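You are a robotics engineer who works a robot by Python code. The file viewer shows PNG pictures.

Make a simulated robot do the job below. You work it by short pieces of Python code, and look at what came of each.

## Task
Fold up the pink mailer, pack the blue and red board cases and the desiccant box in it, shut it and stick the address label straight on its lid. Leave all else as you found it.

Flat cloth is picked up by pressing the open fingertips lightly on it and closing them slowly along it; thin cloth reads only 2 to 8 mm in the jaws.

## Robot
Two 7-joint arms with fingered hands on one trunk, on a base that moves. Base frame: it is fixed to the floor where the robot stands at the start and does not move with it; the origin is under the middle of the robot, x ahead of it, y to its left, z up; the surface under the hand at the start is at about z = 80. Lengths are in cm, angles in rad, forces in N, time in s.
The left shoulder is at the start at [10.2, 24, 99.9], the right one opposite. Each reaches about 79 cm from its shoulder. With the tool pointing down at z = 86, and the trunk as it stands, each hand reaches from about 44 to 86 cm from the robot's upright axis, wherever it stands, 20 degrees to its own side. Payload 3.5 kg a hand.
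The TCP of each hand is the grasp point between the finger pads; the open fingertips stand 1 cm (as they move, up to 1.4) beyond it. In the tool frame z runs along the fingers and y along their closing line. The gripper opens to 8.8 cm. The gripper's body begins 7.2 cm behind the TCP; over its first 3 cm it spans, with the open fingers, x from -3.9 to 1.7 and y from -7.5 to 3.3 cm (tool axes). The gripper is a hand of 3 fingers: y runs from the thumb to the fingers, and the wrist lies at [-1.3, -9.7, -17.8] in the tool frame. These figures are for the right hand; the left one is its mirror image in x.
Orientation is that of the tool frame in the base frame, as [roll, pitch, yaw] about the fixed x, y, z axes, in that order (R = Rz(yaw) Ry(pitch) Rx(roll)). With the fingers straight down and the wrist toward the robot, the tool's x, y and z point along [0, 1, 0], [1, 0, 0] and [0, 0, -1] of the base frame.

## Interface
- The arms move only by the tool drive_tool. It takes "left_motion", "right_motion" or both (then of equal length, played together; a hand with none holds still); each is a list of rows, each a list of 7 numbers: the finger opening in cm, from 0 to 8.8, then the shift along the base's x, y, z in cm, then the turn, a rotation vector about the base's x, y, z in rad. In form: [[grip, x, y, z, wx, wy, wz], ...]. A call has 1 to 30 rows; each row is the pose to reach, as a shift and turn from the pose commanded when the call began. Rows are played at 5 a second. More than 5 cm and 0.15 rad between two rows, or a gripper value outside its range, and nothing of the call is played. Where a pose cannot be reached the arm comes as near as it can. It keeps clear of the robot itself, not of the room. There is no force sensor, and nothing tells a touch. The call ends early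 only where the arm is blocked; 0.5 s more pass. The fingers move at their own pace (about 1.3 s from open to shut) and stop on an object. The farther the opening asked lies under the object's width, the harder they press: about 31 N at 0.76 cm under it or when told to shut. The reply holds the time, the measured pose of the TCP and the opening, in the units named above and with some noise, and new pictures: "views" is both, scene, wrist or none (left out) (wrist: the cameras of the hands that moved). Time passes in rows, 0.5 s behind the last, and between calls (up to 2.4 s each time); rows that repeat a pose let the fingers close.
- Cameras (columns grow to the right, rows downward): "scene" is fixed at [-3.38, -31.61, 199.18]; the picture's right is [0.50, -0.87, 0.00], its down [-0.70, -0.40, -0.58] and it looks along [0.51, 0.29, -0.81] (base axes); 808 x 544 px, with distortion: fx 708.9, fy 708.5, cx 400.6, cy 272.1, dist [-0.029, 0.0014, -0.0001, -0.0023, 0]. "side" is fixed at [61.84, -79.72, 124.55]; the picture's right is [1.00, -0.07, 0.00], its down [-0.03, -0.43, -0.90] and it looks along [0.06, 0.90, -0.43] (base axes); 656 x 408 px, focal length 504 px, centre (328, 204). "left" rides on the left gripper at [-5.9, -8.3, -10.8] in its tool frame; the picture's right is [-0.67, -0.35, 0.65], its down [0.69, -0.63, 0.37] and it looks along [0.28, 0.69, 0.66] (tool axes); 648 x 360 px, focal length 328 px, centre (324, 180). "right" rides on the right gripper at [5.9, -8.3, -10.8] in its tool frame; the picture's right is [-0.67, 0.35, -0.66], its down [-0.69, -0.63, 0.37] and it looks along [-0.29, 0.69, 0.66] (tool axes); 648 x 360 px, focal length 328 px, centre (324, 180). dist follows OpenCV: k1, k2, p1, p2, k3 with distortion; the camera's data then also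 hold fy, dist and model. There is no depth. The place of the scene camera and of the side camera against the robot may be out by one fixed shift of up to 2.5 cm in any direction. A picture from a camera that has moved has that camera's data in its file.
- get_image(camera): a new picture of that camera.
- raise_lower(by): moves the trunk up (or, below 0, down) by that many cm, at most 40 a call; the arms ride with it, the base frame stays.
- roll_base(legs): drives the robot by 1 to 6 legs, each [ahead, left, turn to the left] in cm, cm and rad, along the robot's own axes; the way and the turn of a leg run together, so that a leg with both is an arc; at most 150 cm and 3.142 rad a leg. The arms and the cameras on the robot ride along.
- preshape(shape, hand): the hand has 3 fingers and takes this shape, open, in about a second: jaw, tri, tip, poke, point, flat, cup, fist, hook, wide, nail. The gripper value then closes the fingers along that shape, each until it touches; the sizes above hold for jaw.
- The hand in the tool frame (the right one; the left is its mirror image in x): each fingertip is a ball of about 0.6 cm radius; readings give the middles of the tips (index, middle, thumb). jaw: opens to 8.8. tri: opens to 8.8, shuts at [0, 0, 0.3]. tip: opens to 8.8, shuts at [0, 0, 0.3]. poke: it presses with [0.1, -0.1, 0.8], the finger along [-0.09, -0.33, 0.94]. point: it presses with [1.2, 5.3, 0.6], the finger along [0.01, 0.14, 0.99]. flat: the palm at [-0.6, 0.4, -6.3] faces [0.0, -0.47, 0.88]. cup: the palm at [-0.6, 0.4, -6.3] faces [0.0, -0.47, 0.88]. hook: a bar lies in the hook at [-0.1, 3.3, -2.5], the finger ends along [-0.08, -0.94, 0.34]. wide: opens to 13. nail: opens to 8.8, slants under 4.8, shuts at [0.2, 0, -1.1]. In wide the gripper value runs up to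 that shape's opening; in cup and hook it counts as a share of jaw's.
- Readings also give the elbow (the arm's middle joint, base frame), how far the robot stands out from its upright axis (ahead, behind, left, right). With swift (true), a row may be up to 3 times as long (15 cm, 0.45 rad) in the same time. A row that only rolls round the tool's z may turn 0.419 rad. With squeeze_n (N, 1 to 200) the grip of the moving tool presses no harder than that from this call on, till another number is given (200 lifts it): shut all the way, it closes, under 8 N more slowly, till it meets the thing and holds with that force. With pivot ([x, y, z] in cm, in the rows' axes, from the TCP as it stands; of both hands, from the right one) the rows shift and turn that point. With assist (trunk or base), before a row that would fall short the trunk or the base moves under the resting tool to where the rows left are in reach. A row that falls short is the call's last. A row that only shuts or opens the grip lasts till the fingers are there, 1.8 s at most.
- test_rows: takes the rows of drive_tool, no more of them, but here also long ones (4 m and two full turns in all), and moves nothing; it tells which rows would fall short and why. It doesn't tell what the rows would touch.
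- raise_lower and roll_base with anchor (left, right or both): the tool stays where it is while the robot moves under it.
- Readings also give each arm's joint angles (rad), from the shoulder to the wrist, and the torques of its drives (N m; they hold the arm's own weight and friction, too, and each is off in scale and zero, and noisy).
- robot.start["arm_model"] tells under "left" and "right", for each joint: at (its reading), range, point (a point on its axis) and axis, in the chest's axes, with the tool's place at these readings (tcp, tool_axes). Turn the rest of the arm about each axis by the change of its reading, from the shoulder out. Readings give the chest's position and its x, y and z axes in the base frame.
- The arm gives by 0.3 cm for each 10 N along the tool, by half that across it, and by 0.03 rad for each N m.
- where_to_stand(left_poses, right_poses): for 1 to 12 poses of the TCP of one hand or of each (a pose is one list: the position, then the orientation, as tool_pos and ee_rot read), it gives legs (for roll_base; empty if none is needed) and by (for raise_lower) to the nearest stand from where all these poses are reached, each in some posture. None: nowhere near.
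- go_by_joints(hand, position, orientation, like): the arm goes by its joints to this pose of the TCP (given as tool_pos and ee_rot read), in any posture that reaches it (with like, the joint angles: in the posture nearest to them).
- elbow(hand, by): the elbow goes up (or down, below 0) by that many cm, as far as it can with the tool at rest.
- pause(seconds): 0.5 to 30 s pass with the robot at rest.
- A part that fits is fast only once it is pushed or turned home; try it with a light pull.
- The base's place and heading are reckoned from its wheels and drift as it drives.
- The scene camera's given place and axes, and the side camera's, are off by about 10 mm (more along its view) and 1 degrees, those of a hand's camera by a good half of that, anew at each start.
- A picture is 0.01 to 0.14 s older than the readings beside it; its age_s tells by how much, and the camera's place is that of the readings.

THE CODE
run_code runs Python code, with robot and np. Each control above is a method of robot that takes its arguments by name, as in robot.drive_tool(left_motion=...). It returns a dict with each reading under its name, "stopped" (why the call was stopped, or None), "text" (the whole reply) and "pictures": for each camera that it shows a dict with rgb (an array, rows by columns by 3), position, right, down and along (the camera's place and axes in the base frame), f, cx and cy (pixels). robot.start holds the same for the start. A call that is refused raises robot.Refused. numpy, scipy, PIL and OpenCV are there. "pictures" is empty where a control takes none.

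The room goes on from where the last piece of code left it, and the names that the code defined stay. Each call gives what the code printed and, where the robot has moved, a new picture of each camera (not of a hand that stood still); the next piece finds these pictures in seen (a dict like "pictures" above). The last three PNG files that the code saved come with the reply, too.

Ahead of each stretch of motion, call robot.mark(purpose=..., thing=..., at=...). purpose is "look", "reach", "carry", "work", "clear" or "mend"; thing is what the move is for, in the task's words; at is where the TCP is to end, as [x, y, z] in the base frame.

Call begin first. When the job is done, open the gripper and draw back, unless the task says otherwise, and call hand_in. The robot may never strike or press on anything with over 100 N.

Request:
begin()

```text
The code runs in /workdir/runs/start0.
time_s: 0.0
left_tool_pos: [39.07, 40.25, 106.37]
left_ee_rot: [-3.141, 0.001, 1.572]
left_opening: 8.77
left_shape: jaw
left_fingertips: [[-0.46, 4.95, 0.18], [0.95, 4.99, 0.31], [0.01, -4.93, 0.09]]
left_joint angles: [-0.218, 1.658, 1.414, 2.049, 2.494, -2.14, 1.293]
left_joint torques: [1.91, 8.2, 4.74, -1.72, -0.06, 0.14, 0.05]
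left_elbow: [11.67, 53.85, 105.1]
right_tool_pos: [45.49, 4.89, 104.49]
right_ee_rot: [-3.141, 0.0, 1.571]
right_opening: 8.75
right_shape: jaw
right_fingertips: [[0.51, 4.92, 0.17], [-0.85, 5.06, 0.32], [0.0, -4.91, 0.16]]
right_joint angles: [2.648, 0.74, -1.501, 1.847, -2.007, 1.792, -2.037]
right_joint torques: [9.49, 4.21, 4.93, -4.06, -0.32, -0.15, -0.02]
right_elbow: [33.98, -25.5, 124.25]
trunk travel left (down, up): [-10.0, 35.5]
robot x, y, heading: [-0.04, -0.04, 0.0]
stands out: [51.9, 24.1, 60.6, 30.8]
chest position: [7.1, 0.08, 100.81]
chest axes: [[0.9451, -0.0005, -0.3269], [0.0, 1.0, -0.0017], [0.3269, 0.0016, 0.9451]]
at 0 s; pictures: scene, right, left, side
```

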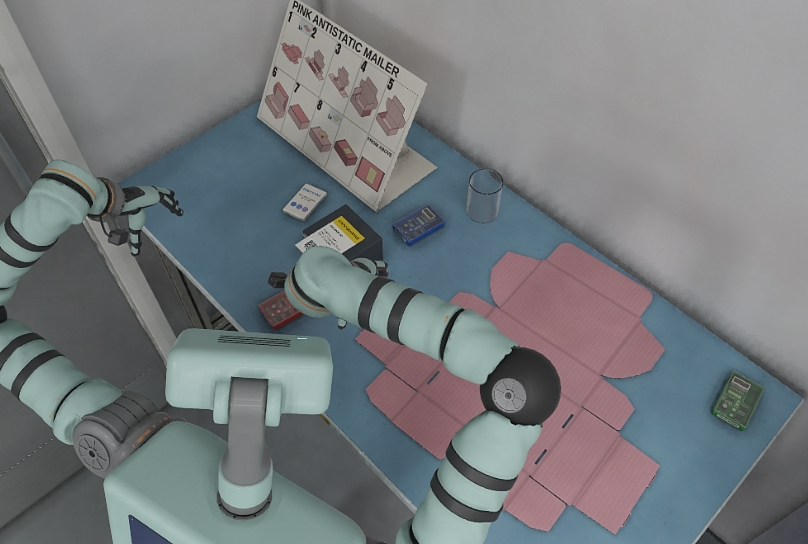

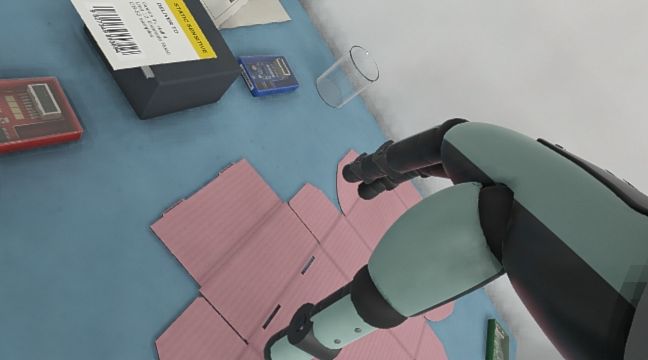

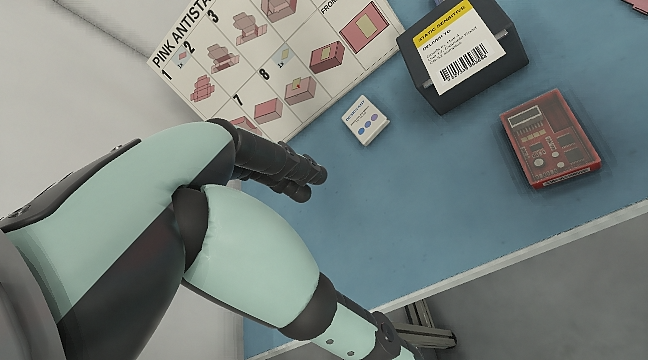

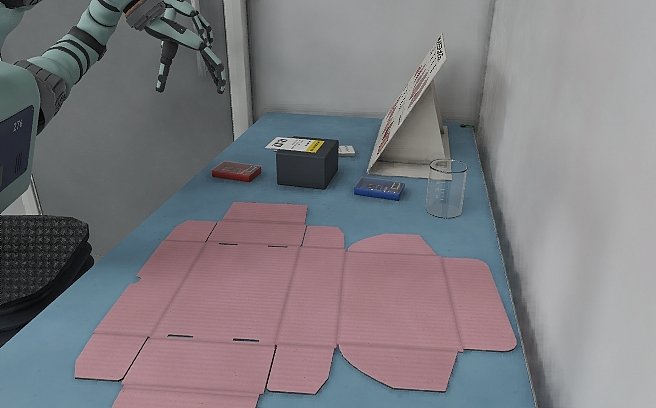

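```python
import cv2, json, pprint
from PIL import Image
S=robot.start
print(S.keys())
for k,v in S['pictures'].items():
    print(k,{a:(b if a!='rgb' else b.shape) for a,b in v.items()})
pprint.pprint(S['arm_model'])
print(S['text'])
def crop(rgb,box,scale,name):
    x0,y0,x1,y1=box
    im=Image.fromarray(np.asarray(rgb)[y0:y1,x0:x1].astype(np.uint8)).resize((int((x1-x0)*scale),int((y1-y0)*scale)),Image.LANCZOS)
    im.save(name)
P=S['pictures']
crop(P['scene']['rgb'],(240,0,450,220),5,'a.png')
crop(P['left']['rgb'],(130,0,430,160),4,'b.png')
crop(P['side']['rgb'],(50,180,550,408),2.5,'c.png')
```

```text
dict_keys(['stopped', 'text', 'time_s', 'left_tool_pos', 'left_ee_rot', 'left_opening', 'left_shape', 'left_fingertips', 'left_joint angles', 'left_joint torques', 'left_elbow', 'right_tool_pos', 'right_ee_rot', 'right_opening', 'right_shape', 'right_fingertips', 'right_joint angles', 'right_joint torques', 'right_elbow', 'trunk travel left (down, up)', 'robot x, y, heading', 'stands out', 'chest position', 'chest axes', 'pictures', 'arm_model'])
scene {'position': array([ -3.38, -31.61, 199.18]), 'right': array([ 0.4978, -0.8673,  0.    ]), 'down': array([-0.7047, -0.4044, -0.583 ]), 'along': array([ 0.5057,  0.2902, -0.8125]), 'f': 708.9, 'cx': 400.6, 'cy': 272.1, 'fy': 708.5, 'dist': array([-0.029 ,  0.0014, -0.0001, -0.0023,  0.    ]), 'model': 'radial', 'age_s': 0.077, 'rgb': (544, 808, 3)}
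right {'position': array([ 37.14,  10.77, 115.34]), 'right': array([ 0.35  , -0.6684,  0.6563]), 'down': array([-0.6294, -0.6867, -0.3637]), 'along': array([ 0.6938, -0.2859, -0.661 ]), 'f': 327.8, 'cx': 324.0, 'cy': 180.0, 'age_s': 0.026, 'rgb': (360, 648, 3)}
left {'position': array([ 30.95,  34.35, 117.34]), 'right': array([-0.3492, -0.67  , -0.6551]), 'down': array([-0.629 ,  0.6858, -0.3662]), 'along': array([ 0.6946,  0.2842, -0.6608]), 'f': 327.8, 'cx': 324.0, 'cy': 180.0, 'age_s': 0.033, 'rgb': (360, 648, 3)}
side {'position': array([ 61.84, -79.72, 124.55]), 'right': array([ 0.9975, -0.0701,  0.    ]), 'down': array([-0.0299, -0.4253, -0.9046]), 'along': array([ 0.0634,  0.9023, -0.4263]), 'f': 503.7, 'cx': 328.0, 'cy': 204.0, 'age_s': 0.043, 'rgb': (408, 656, 3)}
{'left': {'at': [-0.21764,
                 1.65841,
                 1.41372,
                 2.04867,
                 2.49495,
                 -2.14047,
                 1.29294],
          'axis': [[0.0016, -0.9549, -0.297],
                   [0.9771, 0.0647, -0.2028],
                   [0.0464, -0.9945, -0.0937],
                   [0.9326, 0.0767, -0.3527],
                   [-0.3392, 0.5204, -0.7837],
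                   [-0.8785, -0.2365, -0.415],
                   [-0.8314, -0.0016, 0.5557]],
          'point': [[3.6, 17.13, 0.06],
                    [3.17, 23.86, 0.11],
                    [2.75, 32.84, 0.96],
                    [2.81, 53.6, 5.62],
                    [6.27, 51.3, 14.27],
                    [12.86, 41.18, 29.5],
                    [17.43, 41.19, 26.45]],
          'range': [[-1.15192, 2.96706],
                    [-0.40143, 2.56563],
                    [-2.56563, 2.56563],
                    [0.03491, 2.51327],
                    [-2.86234, 2.86234],
                    [-2.86234, 2.86234],
                    [-3.00197, 3.00197]],
          'slides': [False, False, False, False, False, False, False],
          'tcp': [27.87, 39.95, 15.91],
          'tool_axes': [[-0.0001, 1.0, 0.0027],
                        [0.9441, -0.0008, 0.3296],
                        [0.3296, 0.0026, -0.9441]]},
 'right': {'at': [2.64697,
                  0.74072,
                  -1.50098,
                  1.84656,
                  -2.00765,
                  1.79263,
                  -2.03715],
           'axis': [[-0.0005, -0.9558, 0.294],
                    [0.8818, -0.1391, -0.4506],
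                    [0.4263, -0.1735, 0.8878],
                    [-0.8937, 0.0708, 0.443],
                    [0.0184, 0.9924, -0.1216],
                    [-0.015, 0.3916, -0.92],
                    [0.831, 0.0023, -0.5562]],
           'point': [[3.62, -17.47, 0.0],
                     [4.56, -23.11, 3.58],
                     [8.41, -24.67, 11.6],
                     [17.8, -25.49, 30.67],
                     [19.26, -16.13, 32.12],
                     [19.62, 3.17, 29.76],
                     [24.19, 3.18, 26.7]],
           'range': [[-1.15192, 2.96706],
                     [-0.40143, 2.56563],
                     [-2.56563, 2.56563],
                     [0.03491, 2.51327],
                     [-2.86234, 2.86234],
                     [-2.86234, 2.86234],
                     [-3.00197, 3.00197]],
           'slides': [False, False, False, False, False, False, False],
           'tcp': [34.62, 4.48, 16.16],
           'tool_axes': [[-0.0011, 1.0, 0.0025],
                         [0.9444, 0.0002, 0.3289],
                         [0.3289, 0.0027, -0.9444]]}}
time_s: 0.0
left_tool_pos: [39.07, 40.25, 106.37]
left_ee_rot: [-3.141, 0.001, 1.572]
left_opening: 8.77
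left_shape: jaw
left_fingertips: [[-0.46, 4.95, 0.18], [0.95, 4.99, 0.31], [0.01, -4.93, 0.09]]
left_joint angles: [-0.218, 1.658, 1.414, 2.049, 2.494, -2.14, 1.293]
left_joint torques: [1.91, 8.2, 4.74, -1.72, -0.06, 0.14, 0.05]
left_elbow: [11.67, 53.85, 105.1]
right_tool_pos: [45.49, 4.89, 104.49]
right_ee_rot: [-3.141, 0.0, 1.571]
right_opening: 8.75
right_shape: jaw
right_fingertips: [[0.51, 4.92, 0.17], [-0.85, 5.06, 0.32], [0.0, -4.91, 0.16]]
right_joint angles: [2.648, 0.74, -1.501, 1.847, -2.007, 1.792, -2.037]
right_joint torques: [9.49, 4.21, 4.93, -4.06, -0.32, -0.15, -0.02]
right_elbow: [33.98, -25.5, 124.25]
trunk travel left (down, up): [-10.0, 35.5]
robot x, y, heading: [-0.04, -0.04, 0.0]
stands out: [51.9, 24.1, 60.6, 30.8]
chest position: [7.1, 0.08, 100.81]
chest axes: [[0.9451, -0.0005, -0.3269], [0.0, 1.0, -0.0017], [0.3269, 0.0016, 0.9451]]
at 0 s; pictures: a.png, b.png, c.png
```

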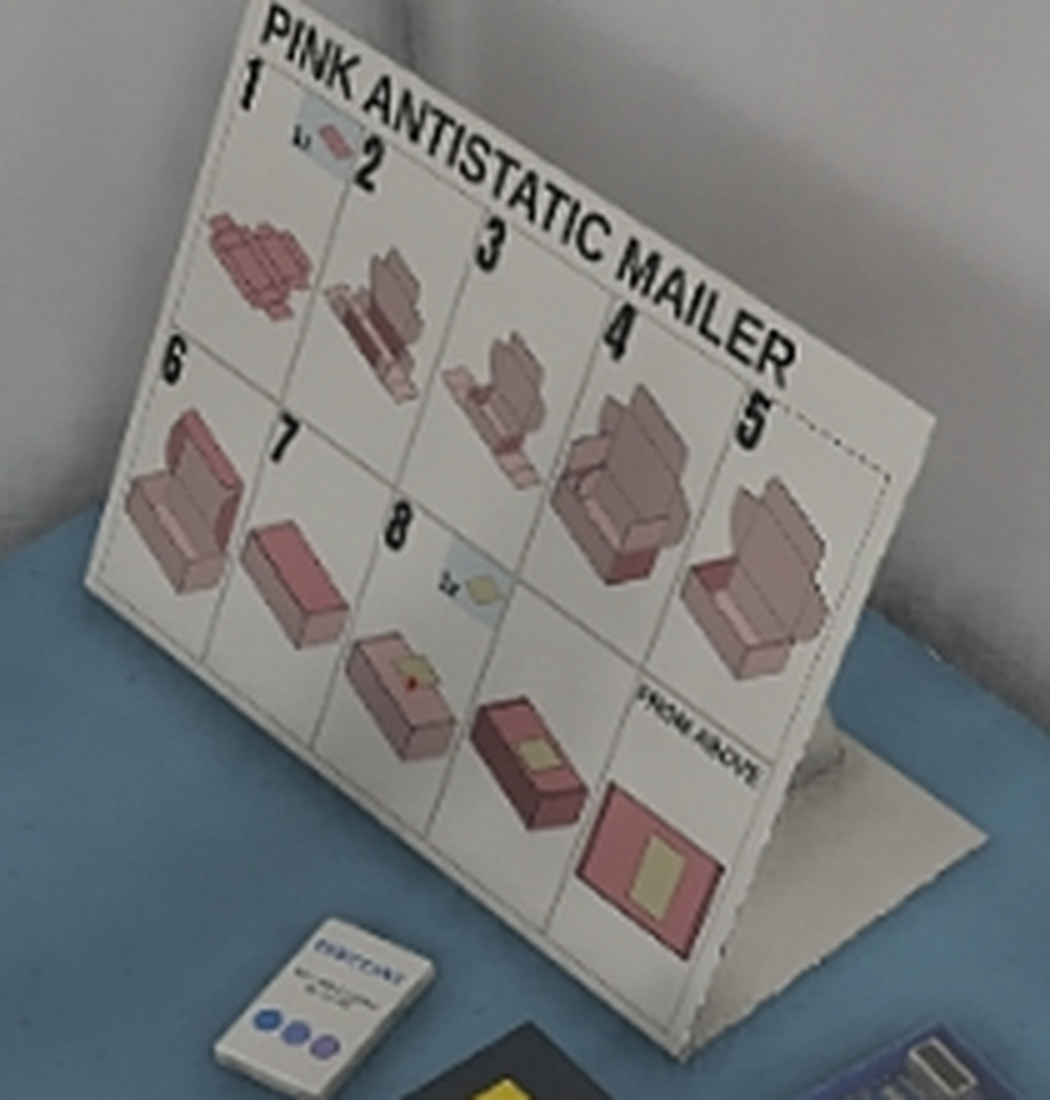

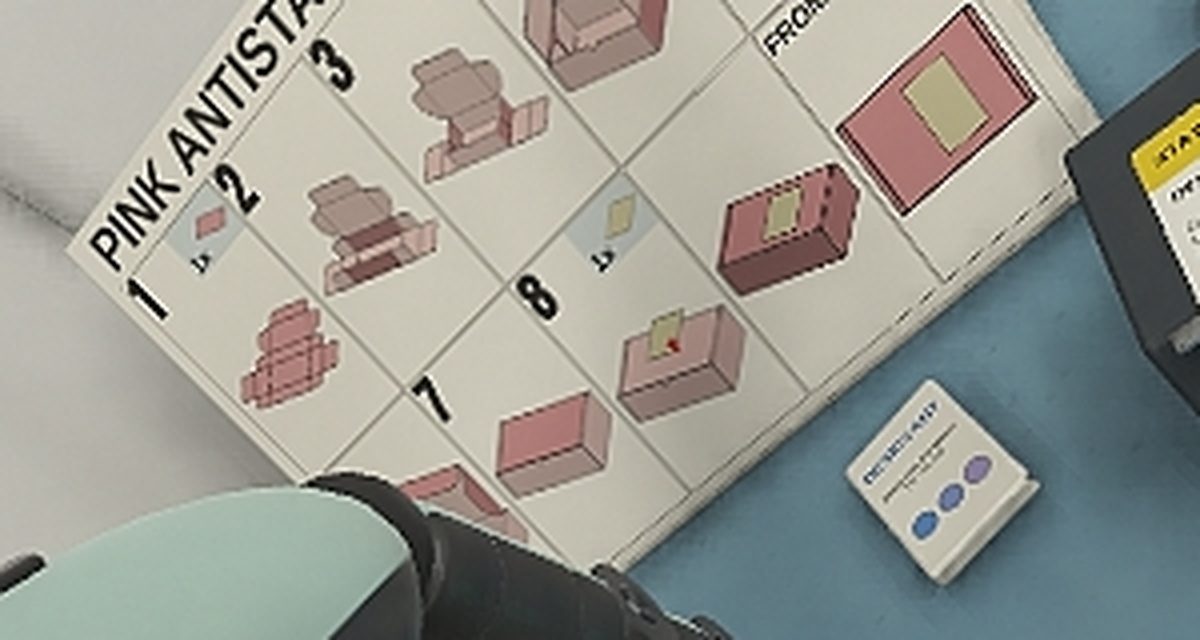

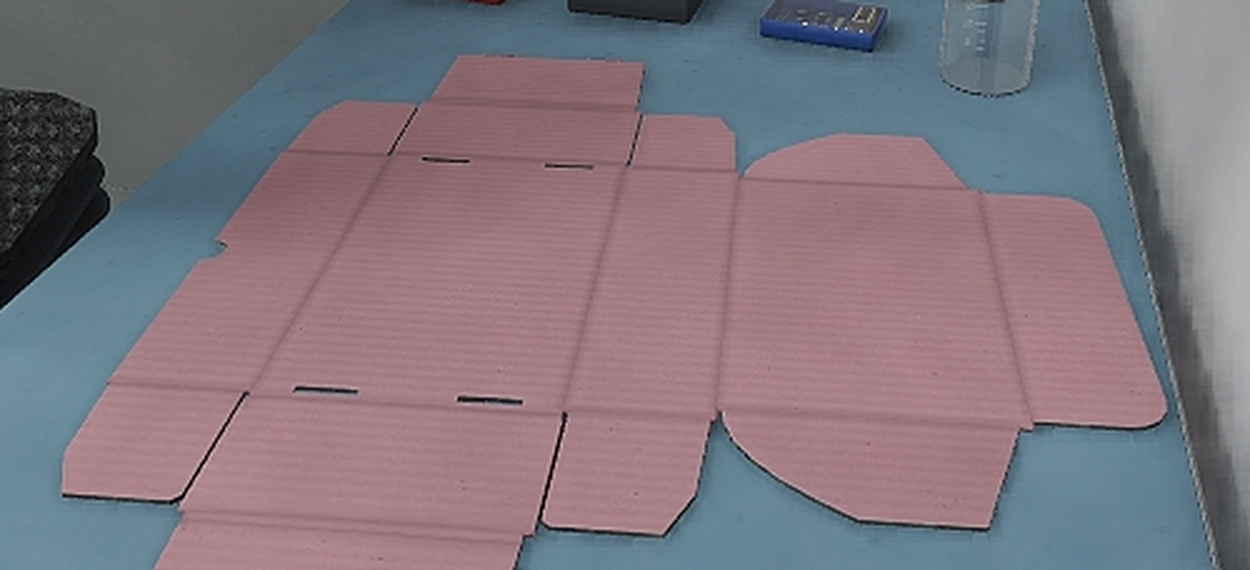

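```python
crop(P['scene']['rgb'],(340,220,700,544),3.5,'a.png')
crop(P['right']['rgb'],(130,130,470,360),4,'b.png')
crop(P['scene']['rgb'],(240,150,520,350),4.5,'c.png')
import os
print(os.listdir('.'))
```

```text
['now.json', '.link', '.new', 'a.png', '.mark', 'c.png', '.shown', 'printed.txt', 'pics', 'b.png']
at 0 s; pictures: a.png, b.png, c.png
```

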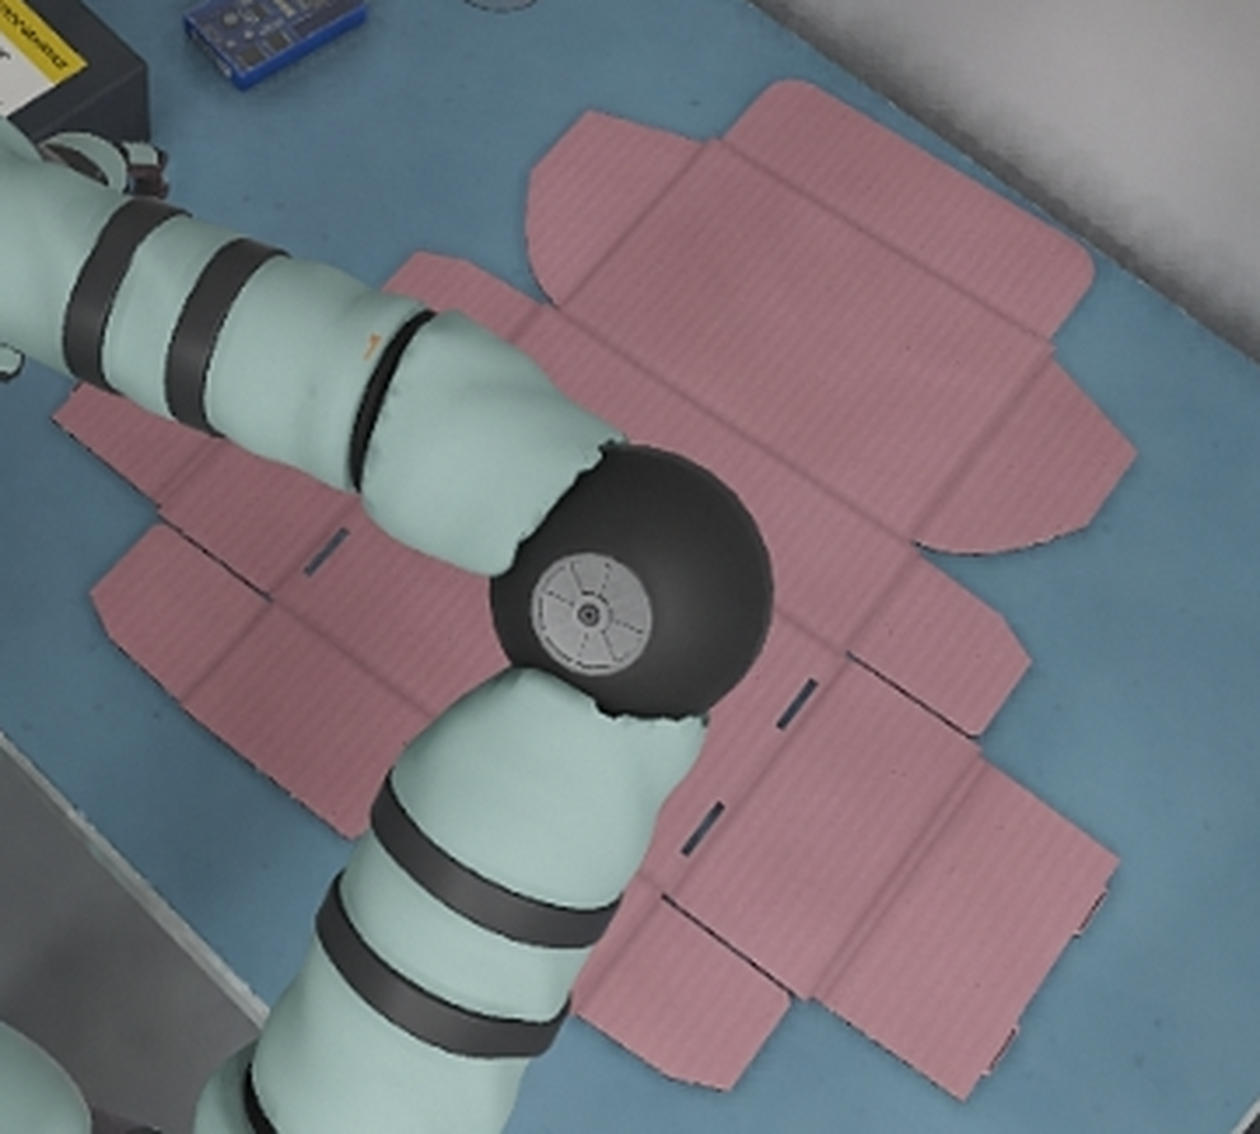

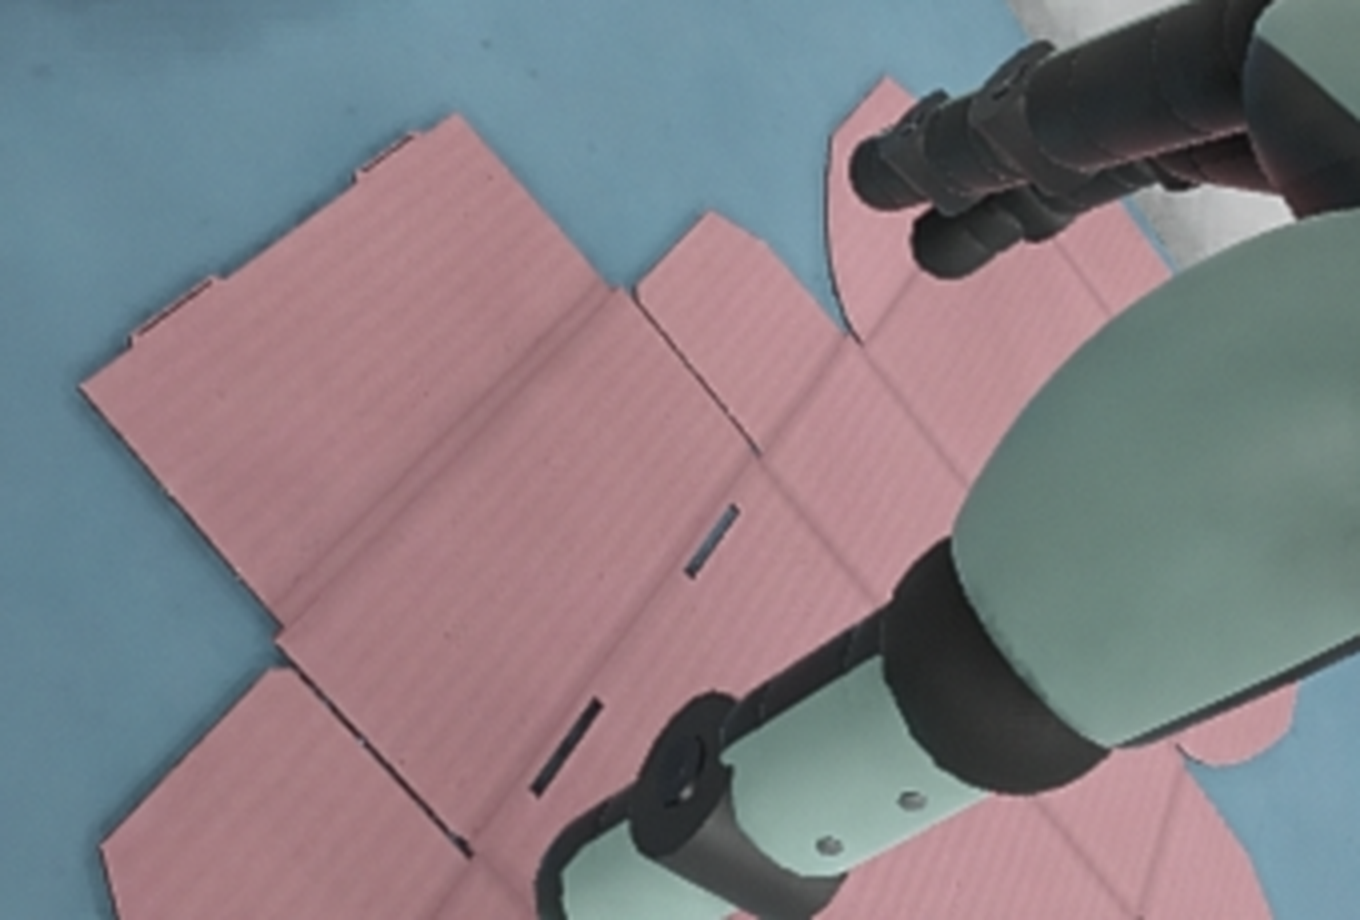

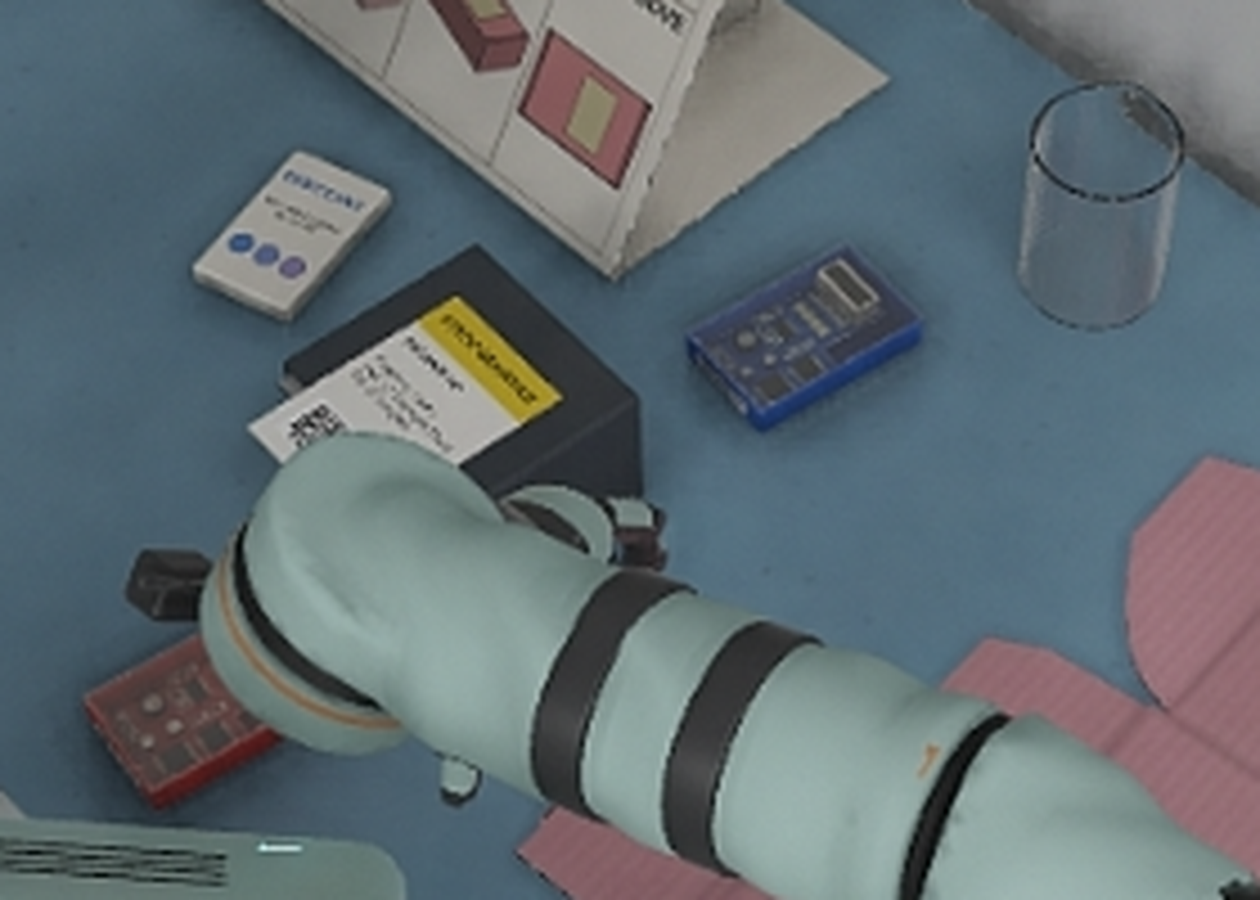

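```python
from scipy.spatial.transform import Rotation as Rot
from scipy.optimize import least_squares
from PIL import ImageDraw
np.set_printoptions(precision=2,suppress=True,linewidth=160)
def camR(c): return np.array([c['right'],c['down'],c['along']],float)
def proj(c,X):
    X=np.asarray(X,float); q=(X-np.asarray(c['position']))@camR(c).T
    x=q[...,0]/q[...,2]; y=q[...,1]/q[...,2]
    if 'dist' in c:
        k1,k2,p1,p2,k3=c['dist']; r2=x*x+y*y; s=1+k1*r2+k2*r2**2+k3*r2**3
        x,y=x*s+2*p1*x*y+p2*(r2+2*x*x), y*s+p1*(r2+2*y*y)+2*p2*x*y
    return np.stack([c['f']*x+c['cx'],c.get('fy',c['f'])*y+c['cy']],-1)
def ray(c,uv):
    u,v=uv; x=(u-c['cx'])/c['f']; y=(v-c['cy'])/c.get('fy',c['f'])
    if 'dist' in c:
        k1,k2,p1,p2,k3=c['dist']; x0,y0=x,y
        for _ in range(8):
            r2=x*x+y*y; s=1+k1*r2+k2*r2**2+k3*r2**3
            x,y=(x0-(2*p1*x*y+p2*(r2+2*x*x)))/s,(y0-(p1*(r2+2*y*y)+2*p2*x*y))/s
    d=np.array([x,y,1.])@camR(c); return d/np.linalg.norm(d)
def onz(c,uv,z):
    d=ray(c,uv); p=np.asarray(c['position']); return p+d*(z-p[2])/d[2]
def tri(obs):
    A=np.zeros((3,3));b=np.zeros(3)
    for c,uv in obs:
        d=ray(c,uv);M=np.eye(3)-np.outer(d,d);A+=M;b+=M@np.asarray(c['position'])
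    X=np.linalg.solve(A,b); return X,[np.round(proj(c,X)-uv,1) for c,uv in obs]
def top(c,z,xr,yr,s=12,name=None,grid=5):
    # picture: up=+x, left=+y
    xs=np.arange(xr[1],xr[0],-1/s); ys=np.arange(yr[1],yr[0],-1/s)
    X,Y=np.meshgrid(xs,ys,indexing='ij'); Pn=np.stack([X,Y,np.full_like(X,z)],-1)
    uv=proj(c,Pn).astype(np.float32)
    dep=(Pn-np.asarray(c['position']))@np.asarray(c['along']); uv[dep<1]=-100
    im=cv2.remap(np.asarray(c['rgb']).astype(np.uint8),uv[...,0]-0.5,uv[...,1]-0.5,cv2.INTER_CUBIC)
    I=Image.fromarray(im); d=ImageDraw.Draw(I,'RGBA')
    if grid:
        for x in range(int(np.ceil(xr[0]/grid))*grid,int(xr[1])+1,grid):
            d.line([(0,(xr[1]-x)*s),(I.width,(xr[1]-x)*s)],fill=(255,255,0,70)); d.text((2,(xr[1]-x)*s),str(x),fill=(255,255,0))
        for y in range(int(np.ceil(yr[0]/grid))*grid,int(yr[1])+1,grid):
            d.line([((yr[1]-y)*s,0),((yr[1]-y)*s,I.height)],fill=(255,255,0,70)); d.text(((yr[1]-y)*s+2,2),str(y),fill=(255,255,0))
    if name: I.save(name)
    return I
top(P['scene'],80,(25,100),(-65,20),15,'a.png')
top(P['side'],80,(25,100),(-65,20),15,'b.png')
top(P['right'],80,(25,100),(-65,20),15,'c.png')
```

```text
at 0 s; pictures: a.png, b.png, c.png
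```

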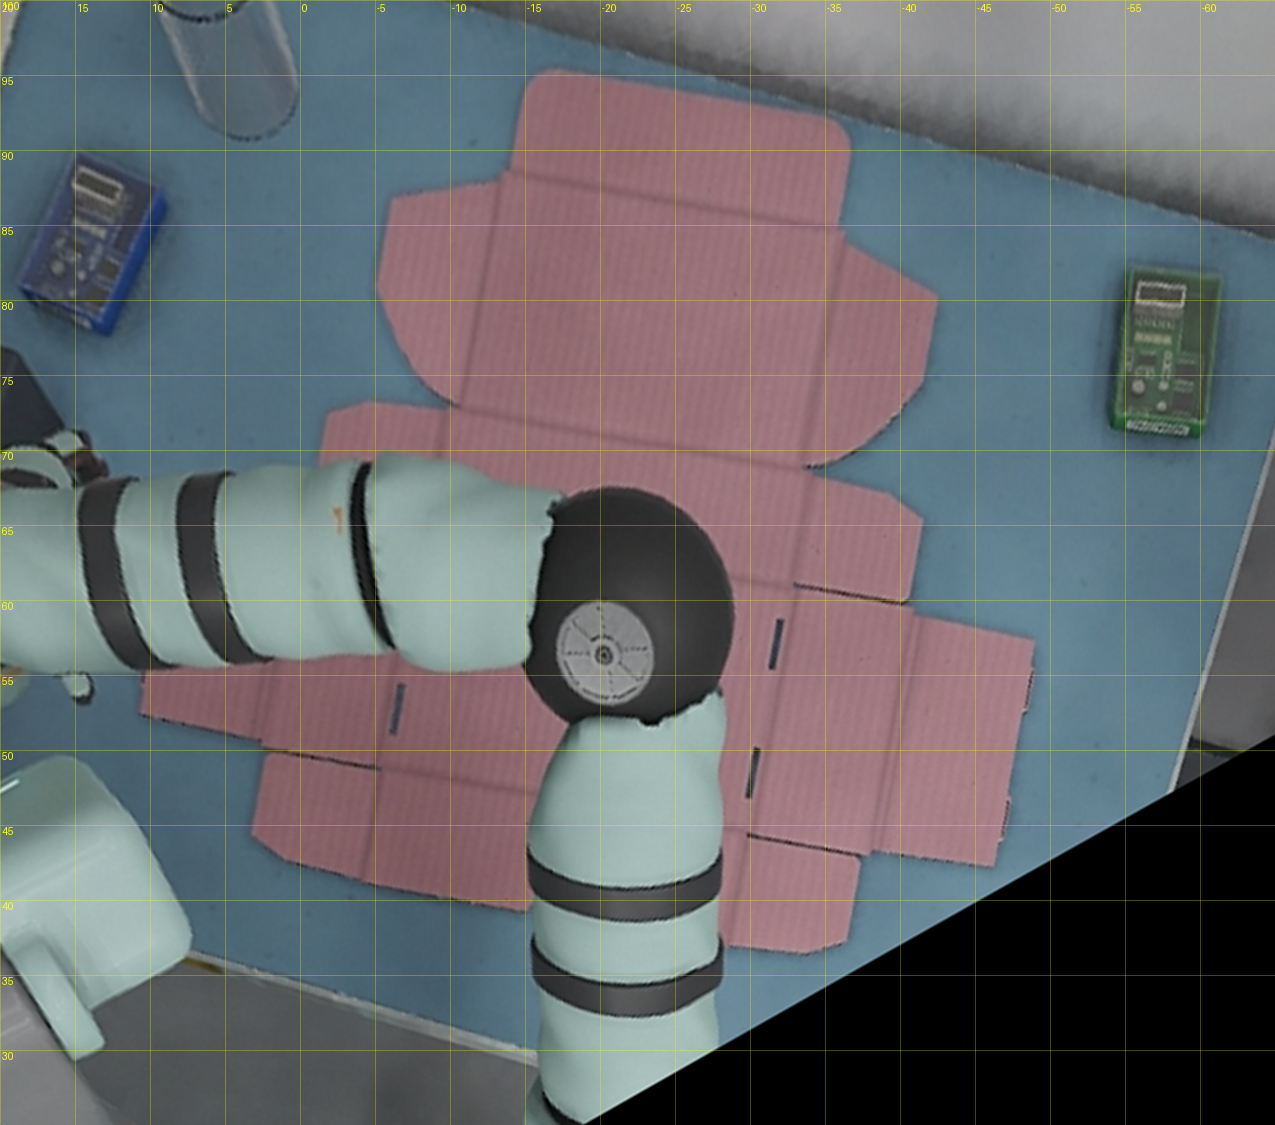

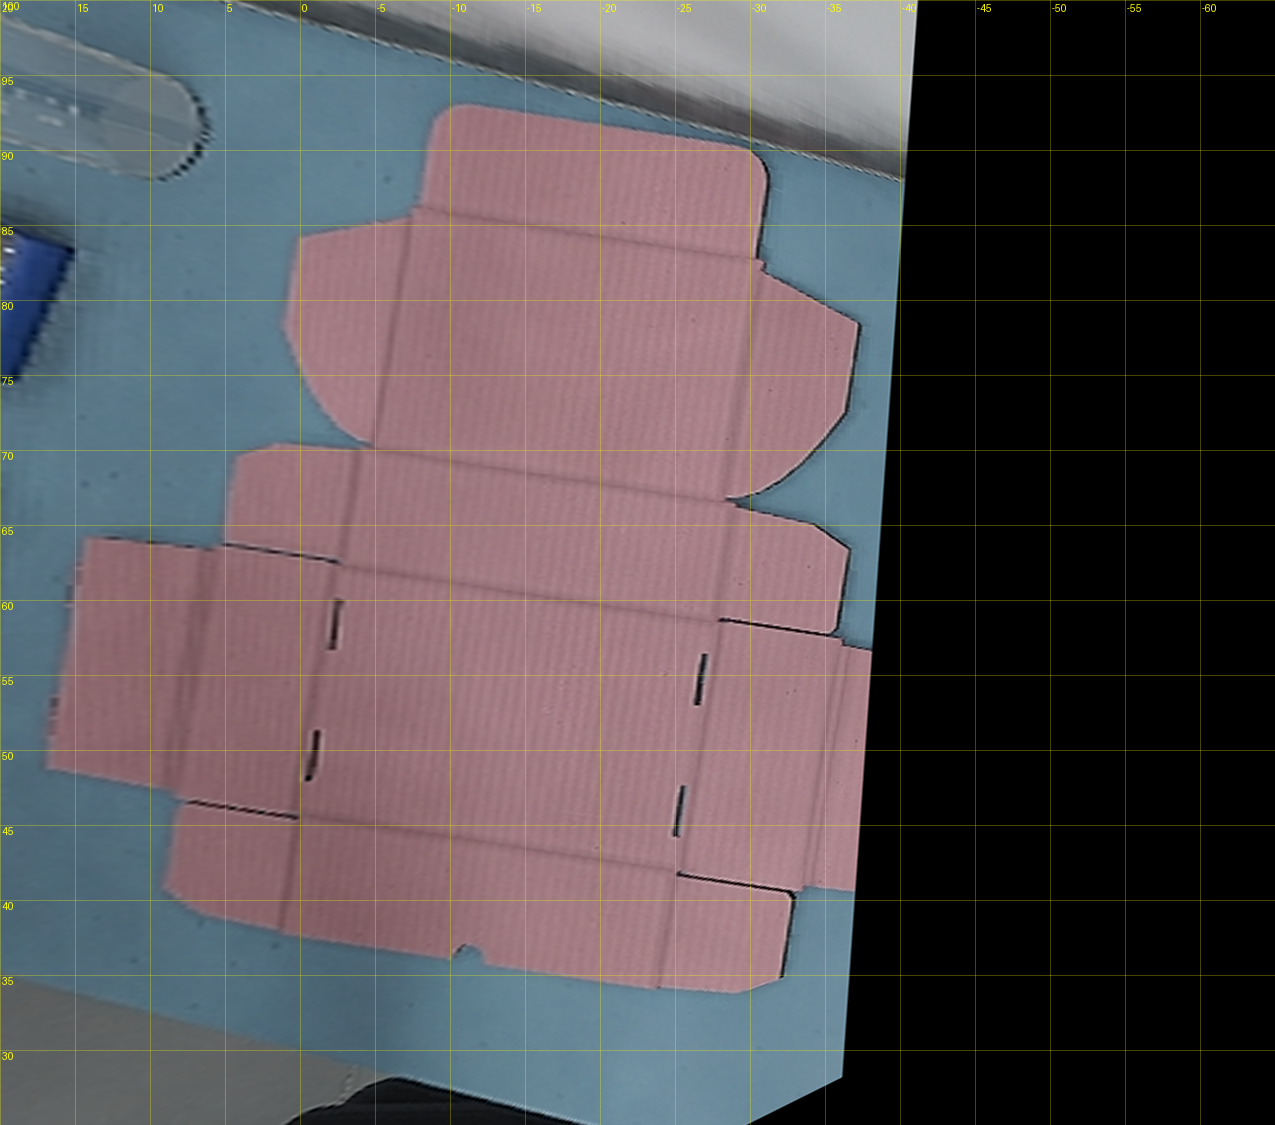

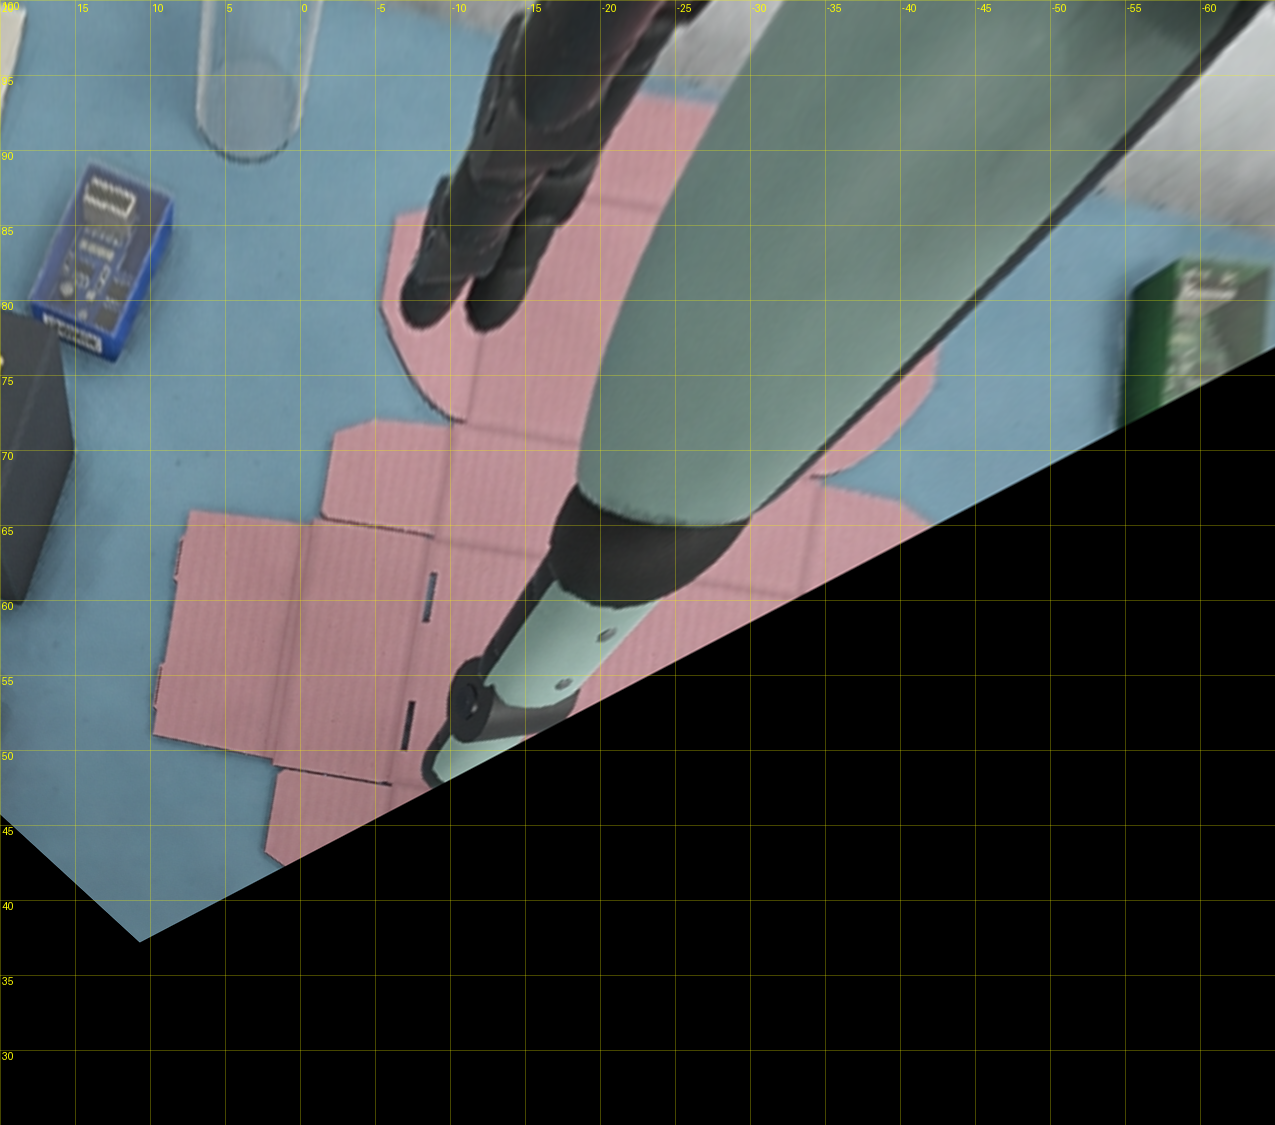

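```python
def avg(cam,n=6):
    L=[robot.get_image(camera=cam) for _ in range(n)]
    ps=[l['pictures'][cam] for l in L]
    c=dict(ps[-1]); c['rgb']=np.mean([np.asarray(p['rgb'],float) for p in ps],0).round().astype(np.uint8)
    for k in ['position','right','down','along']:
        c[k]=np.mean([p[k] for p in ps],0)
    return c,L[-1]
A0={}
for cam in ['scene','side','left','right']:
    A0[cam],r=avg(cam)
print(r.keys()); print(r['text'])
crop(A0['side']['rgb'],(100,0,260,110),8,'a.png')
crop(A0['scene']['rgb'],(80,160,220,270),8,'b.png')
crop(A0['side']['rgb'],(60,300,360,408),5,'c.png')
```

```text
dict_keys(['stopped', 'text', 'taken', 'pictures'])
taken
at 0 s; pictures: a.png, b.png, c.png
```

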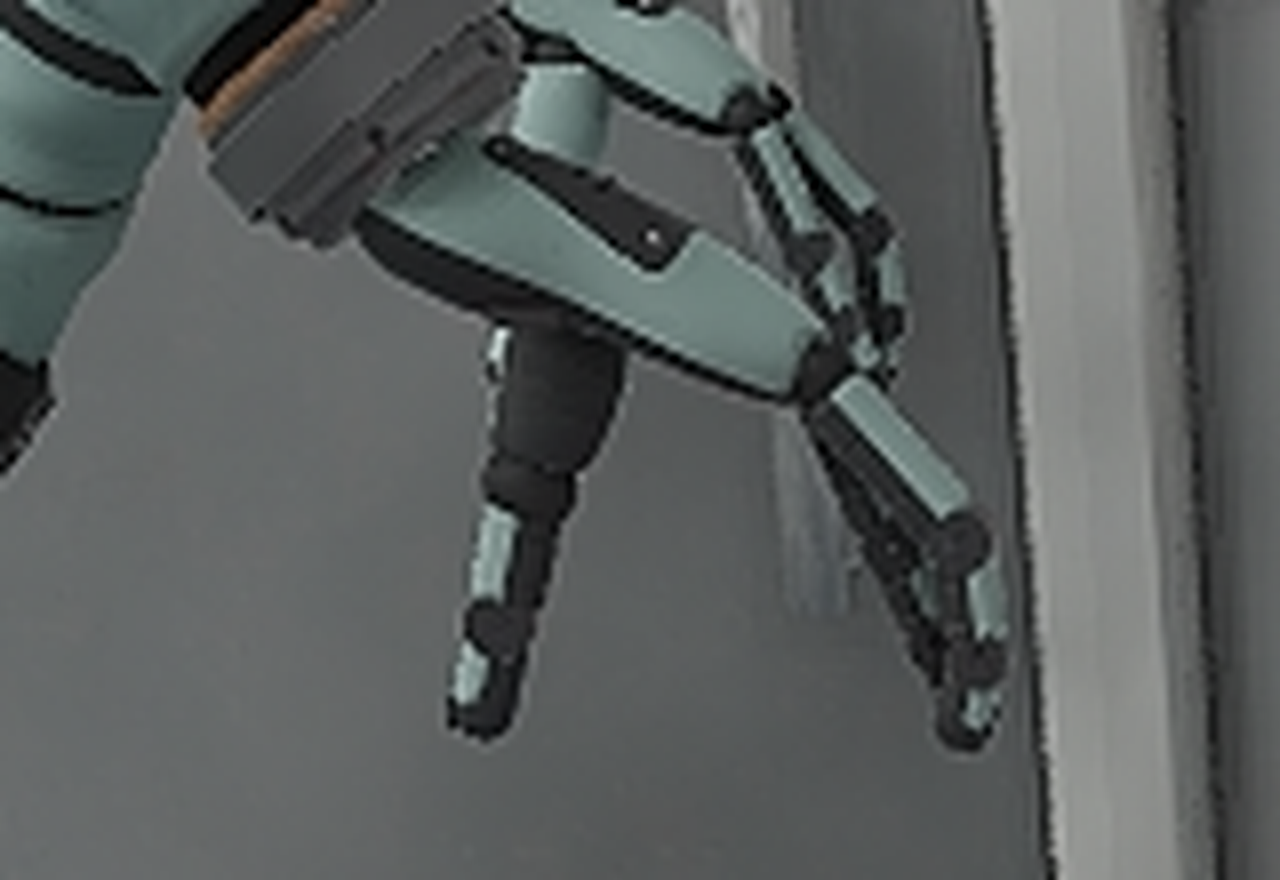

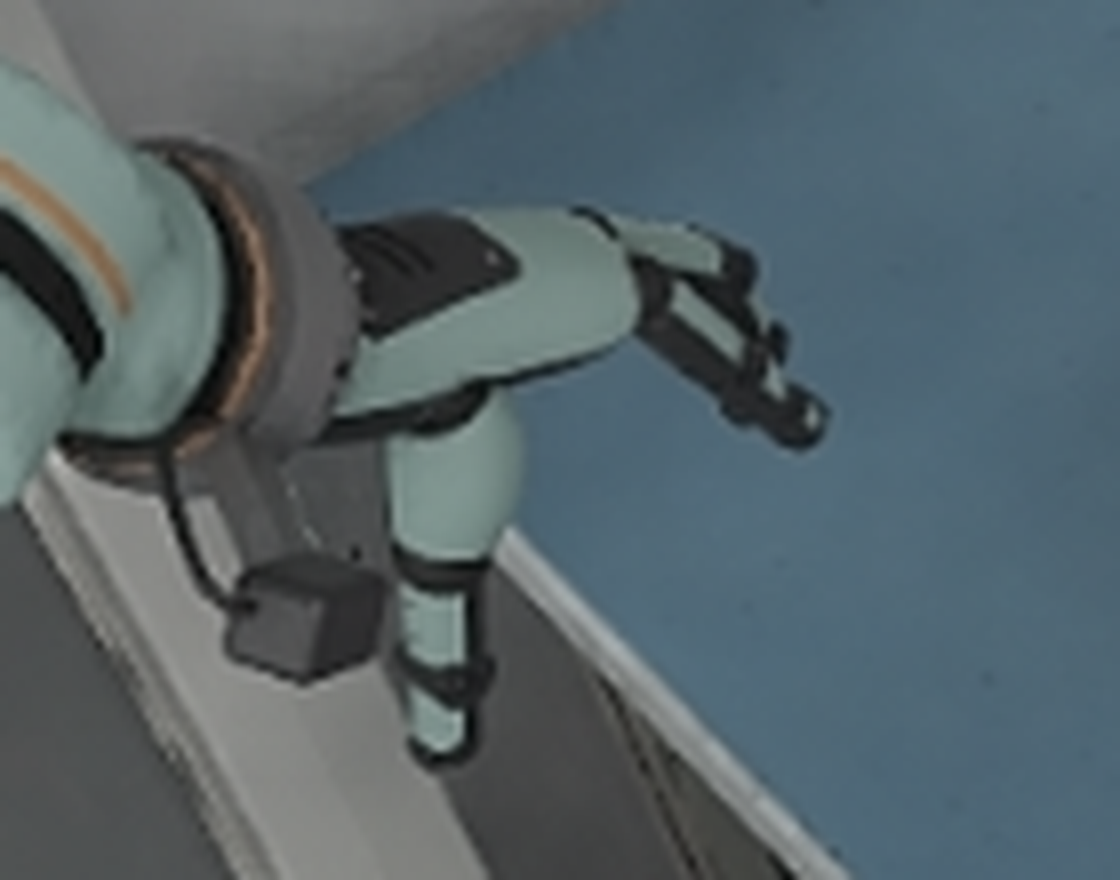

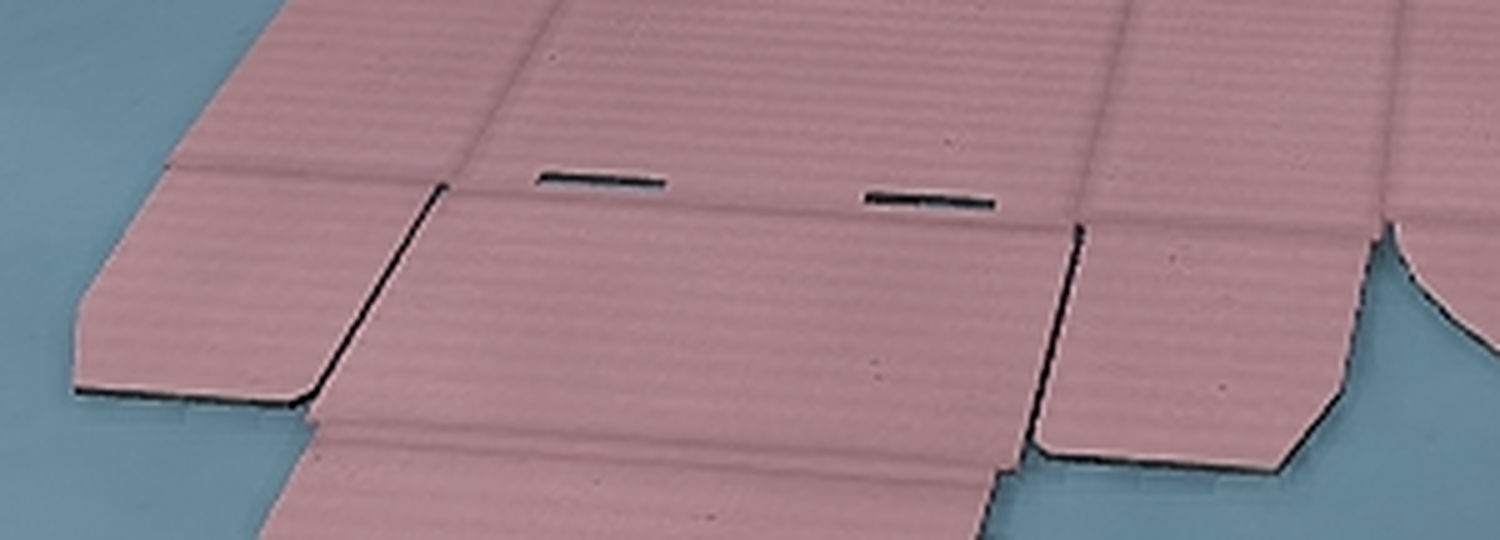

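```python
AM=S['arm_model']
def chest(r): return np.array(r['chest position']),np.array(r['chest axes']).T
def fk(h,q,ch,full=False):
    m=AM[h]; R=np.eye(3); t=np.zeros(3); pts=[]; axs=[]
    for i in range(7):
        a=np.array(m['axis'][i]); a/=np.linalg.norm(a); p=np.array(m['point'][i])
        pts.append(R@p+t); axs.append(R@a)
        Ri=Rot.from_rotvec(a*(q[i]-m['at'][i])).as_matrix()
        t=R@(p-Ri@p)+t; R=R@Ri
    P_=R@np.array(m['tcp'])+t; Rt=R@np.array(m['tool_axes']).T
    cp,cR=ch
    if full: return cp+cR@P_,cR@Rt,np.array(pts)@cR.T+cp,np.array(axs)@cR.T
    return cp+cR@P_,cR@Rt
def pose(r,h): return np.array(r[h+'_tool_pos'],float),Rot.from_euler('xyz',r[h+'_ee_rot']).as_matrix()
for h in ['left','right']:
    p,R,pts,axs=fk(h,S[h+'_joint angles'],chest(S),True)
    print(h,p,pose(S,h)[0]); print(pts); print('in tool',(pts-p)@R); print(axs@R)
def t2p(c,cr,z=80):
    X=np.array([100-cr[1]/15,20-cr[0]/15,z]); return proj(c,X)
pts0={1:((398,709),(313,755),(408,726)),2:(None,(335,624),(430,597)),3:((753,772),(679,811),None),4:((776,644),(701,679),None),
5:((139,714),(46,767),(153,735)),6:(None,(86,537),(192,511)),7:((251,833),(162,888),(265,851)),8:((326,413),(236,456),(334,433)),
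9:((391,198),(298,238),(396,215)),10:((938,294),(859,323),None),11:((923,518),(849,548),None),12:((847,942),(781,977),None),
13:((380,769),(297,817),(391,785)),14:((794,584),(720,620),None),15:((748,835),(678,874),None)}
OBS=[]
for k,v in pts0.items():
    for cam,cr in zip(['scene','side','right'],v):
        if cr is not None: OBS.append((cam,k,t2p(P[cam],cr)))
crop(A0['left']['rgb'],(380,0,640,210),5,'a.png')
crop(A0['right']['rgb'],(0,0,320,170),4,'b.png')
crop(A0['side']['rgb'],(200,120,420,210),6,'c.png')
```

```text
left [ 38.64  40.05 106.66] [ 39.07  40.25 106.37]
[[ 10.52  17.21  99.66]
 [ 10.13  23.94  99.84]
 [ 10.01  32.92 100.76]
 [ 11.58  53.69 105.1 ]
 [ 17.68  51.4  112.15]
 [ 28.89  41.31 124.41]
 [ 32.22  41.31 120.03]]
in tool [[-22.85 -28.15   6.89]
 [-16.12 -28.54   6.71]
 [ -7.14 -28.65   5.8 ]
 [ 13.63 -27.07   1.48]
 [ 11.35 -20.94  -5.55]
 [  1.27  -9.69 -17.78]
 [  1.27  -6.38 -13.39]]
[[-0.96 -0.1   0.28]
 [ 0.06  0.86  0.51]
 [-0.99  0.01  0.1 ]
 [ 0.08  0.76  0.64]
 [ 0.52 -0.58  0.63]
 [-0.24 -0.97  0.1 ]
 [-0.   -0.6  -0.8 ]]
right [ 45.06   4.6  104.76] [ 45.49   4.89 104.49]
[[ 10.52 -17.39  99.66]
 [ 12.58 -23.03 102.74]
 [ 18.83 -24.57 109.07]
 [ 33.93 -25.34 124.04]
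 [ 35.77 -15.98 124.91]
 [ 35.32   3.31 122.52]
 [ 38.64   3.32 118.13]]
in tool [[-21.94 -34.59   5.01]
 [-27.57 -32.54   1.92]
 [-29.12 -26.27  -4.39]
 [-29.92 -11.13 -19.33]
 [-20.55  -9.27 -20.19]
 [ -1.26  -9.69 -17.78]
 [ -1.26  -6.38 -13.39]]
[[-0.96  0.09 -0.28]
 [-0.14  0.68  0.71]
 [-0.17  0.69 -0.7 ]
 [ 0.07 -0.7  -0.71]
 [ 0.99 -0.02  0.12]
 [ 0.39 -0.32  0.87]
 [ 0.    0.6   0.8 ]]
at 0 s; pictures: a.png, b.png, c.png
```

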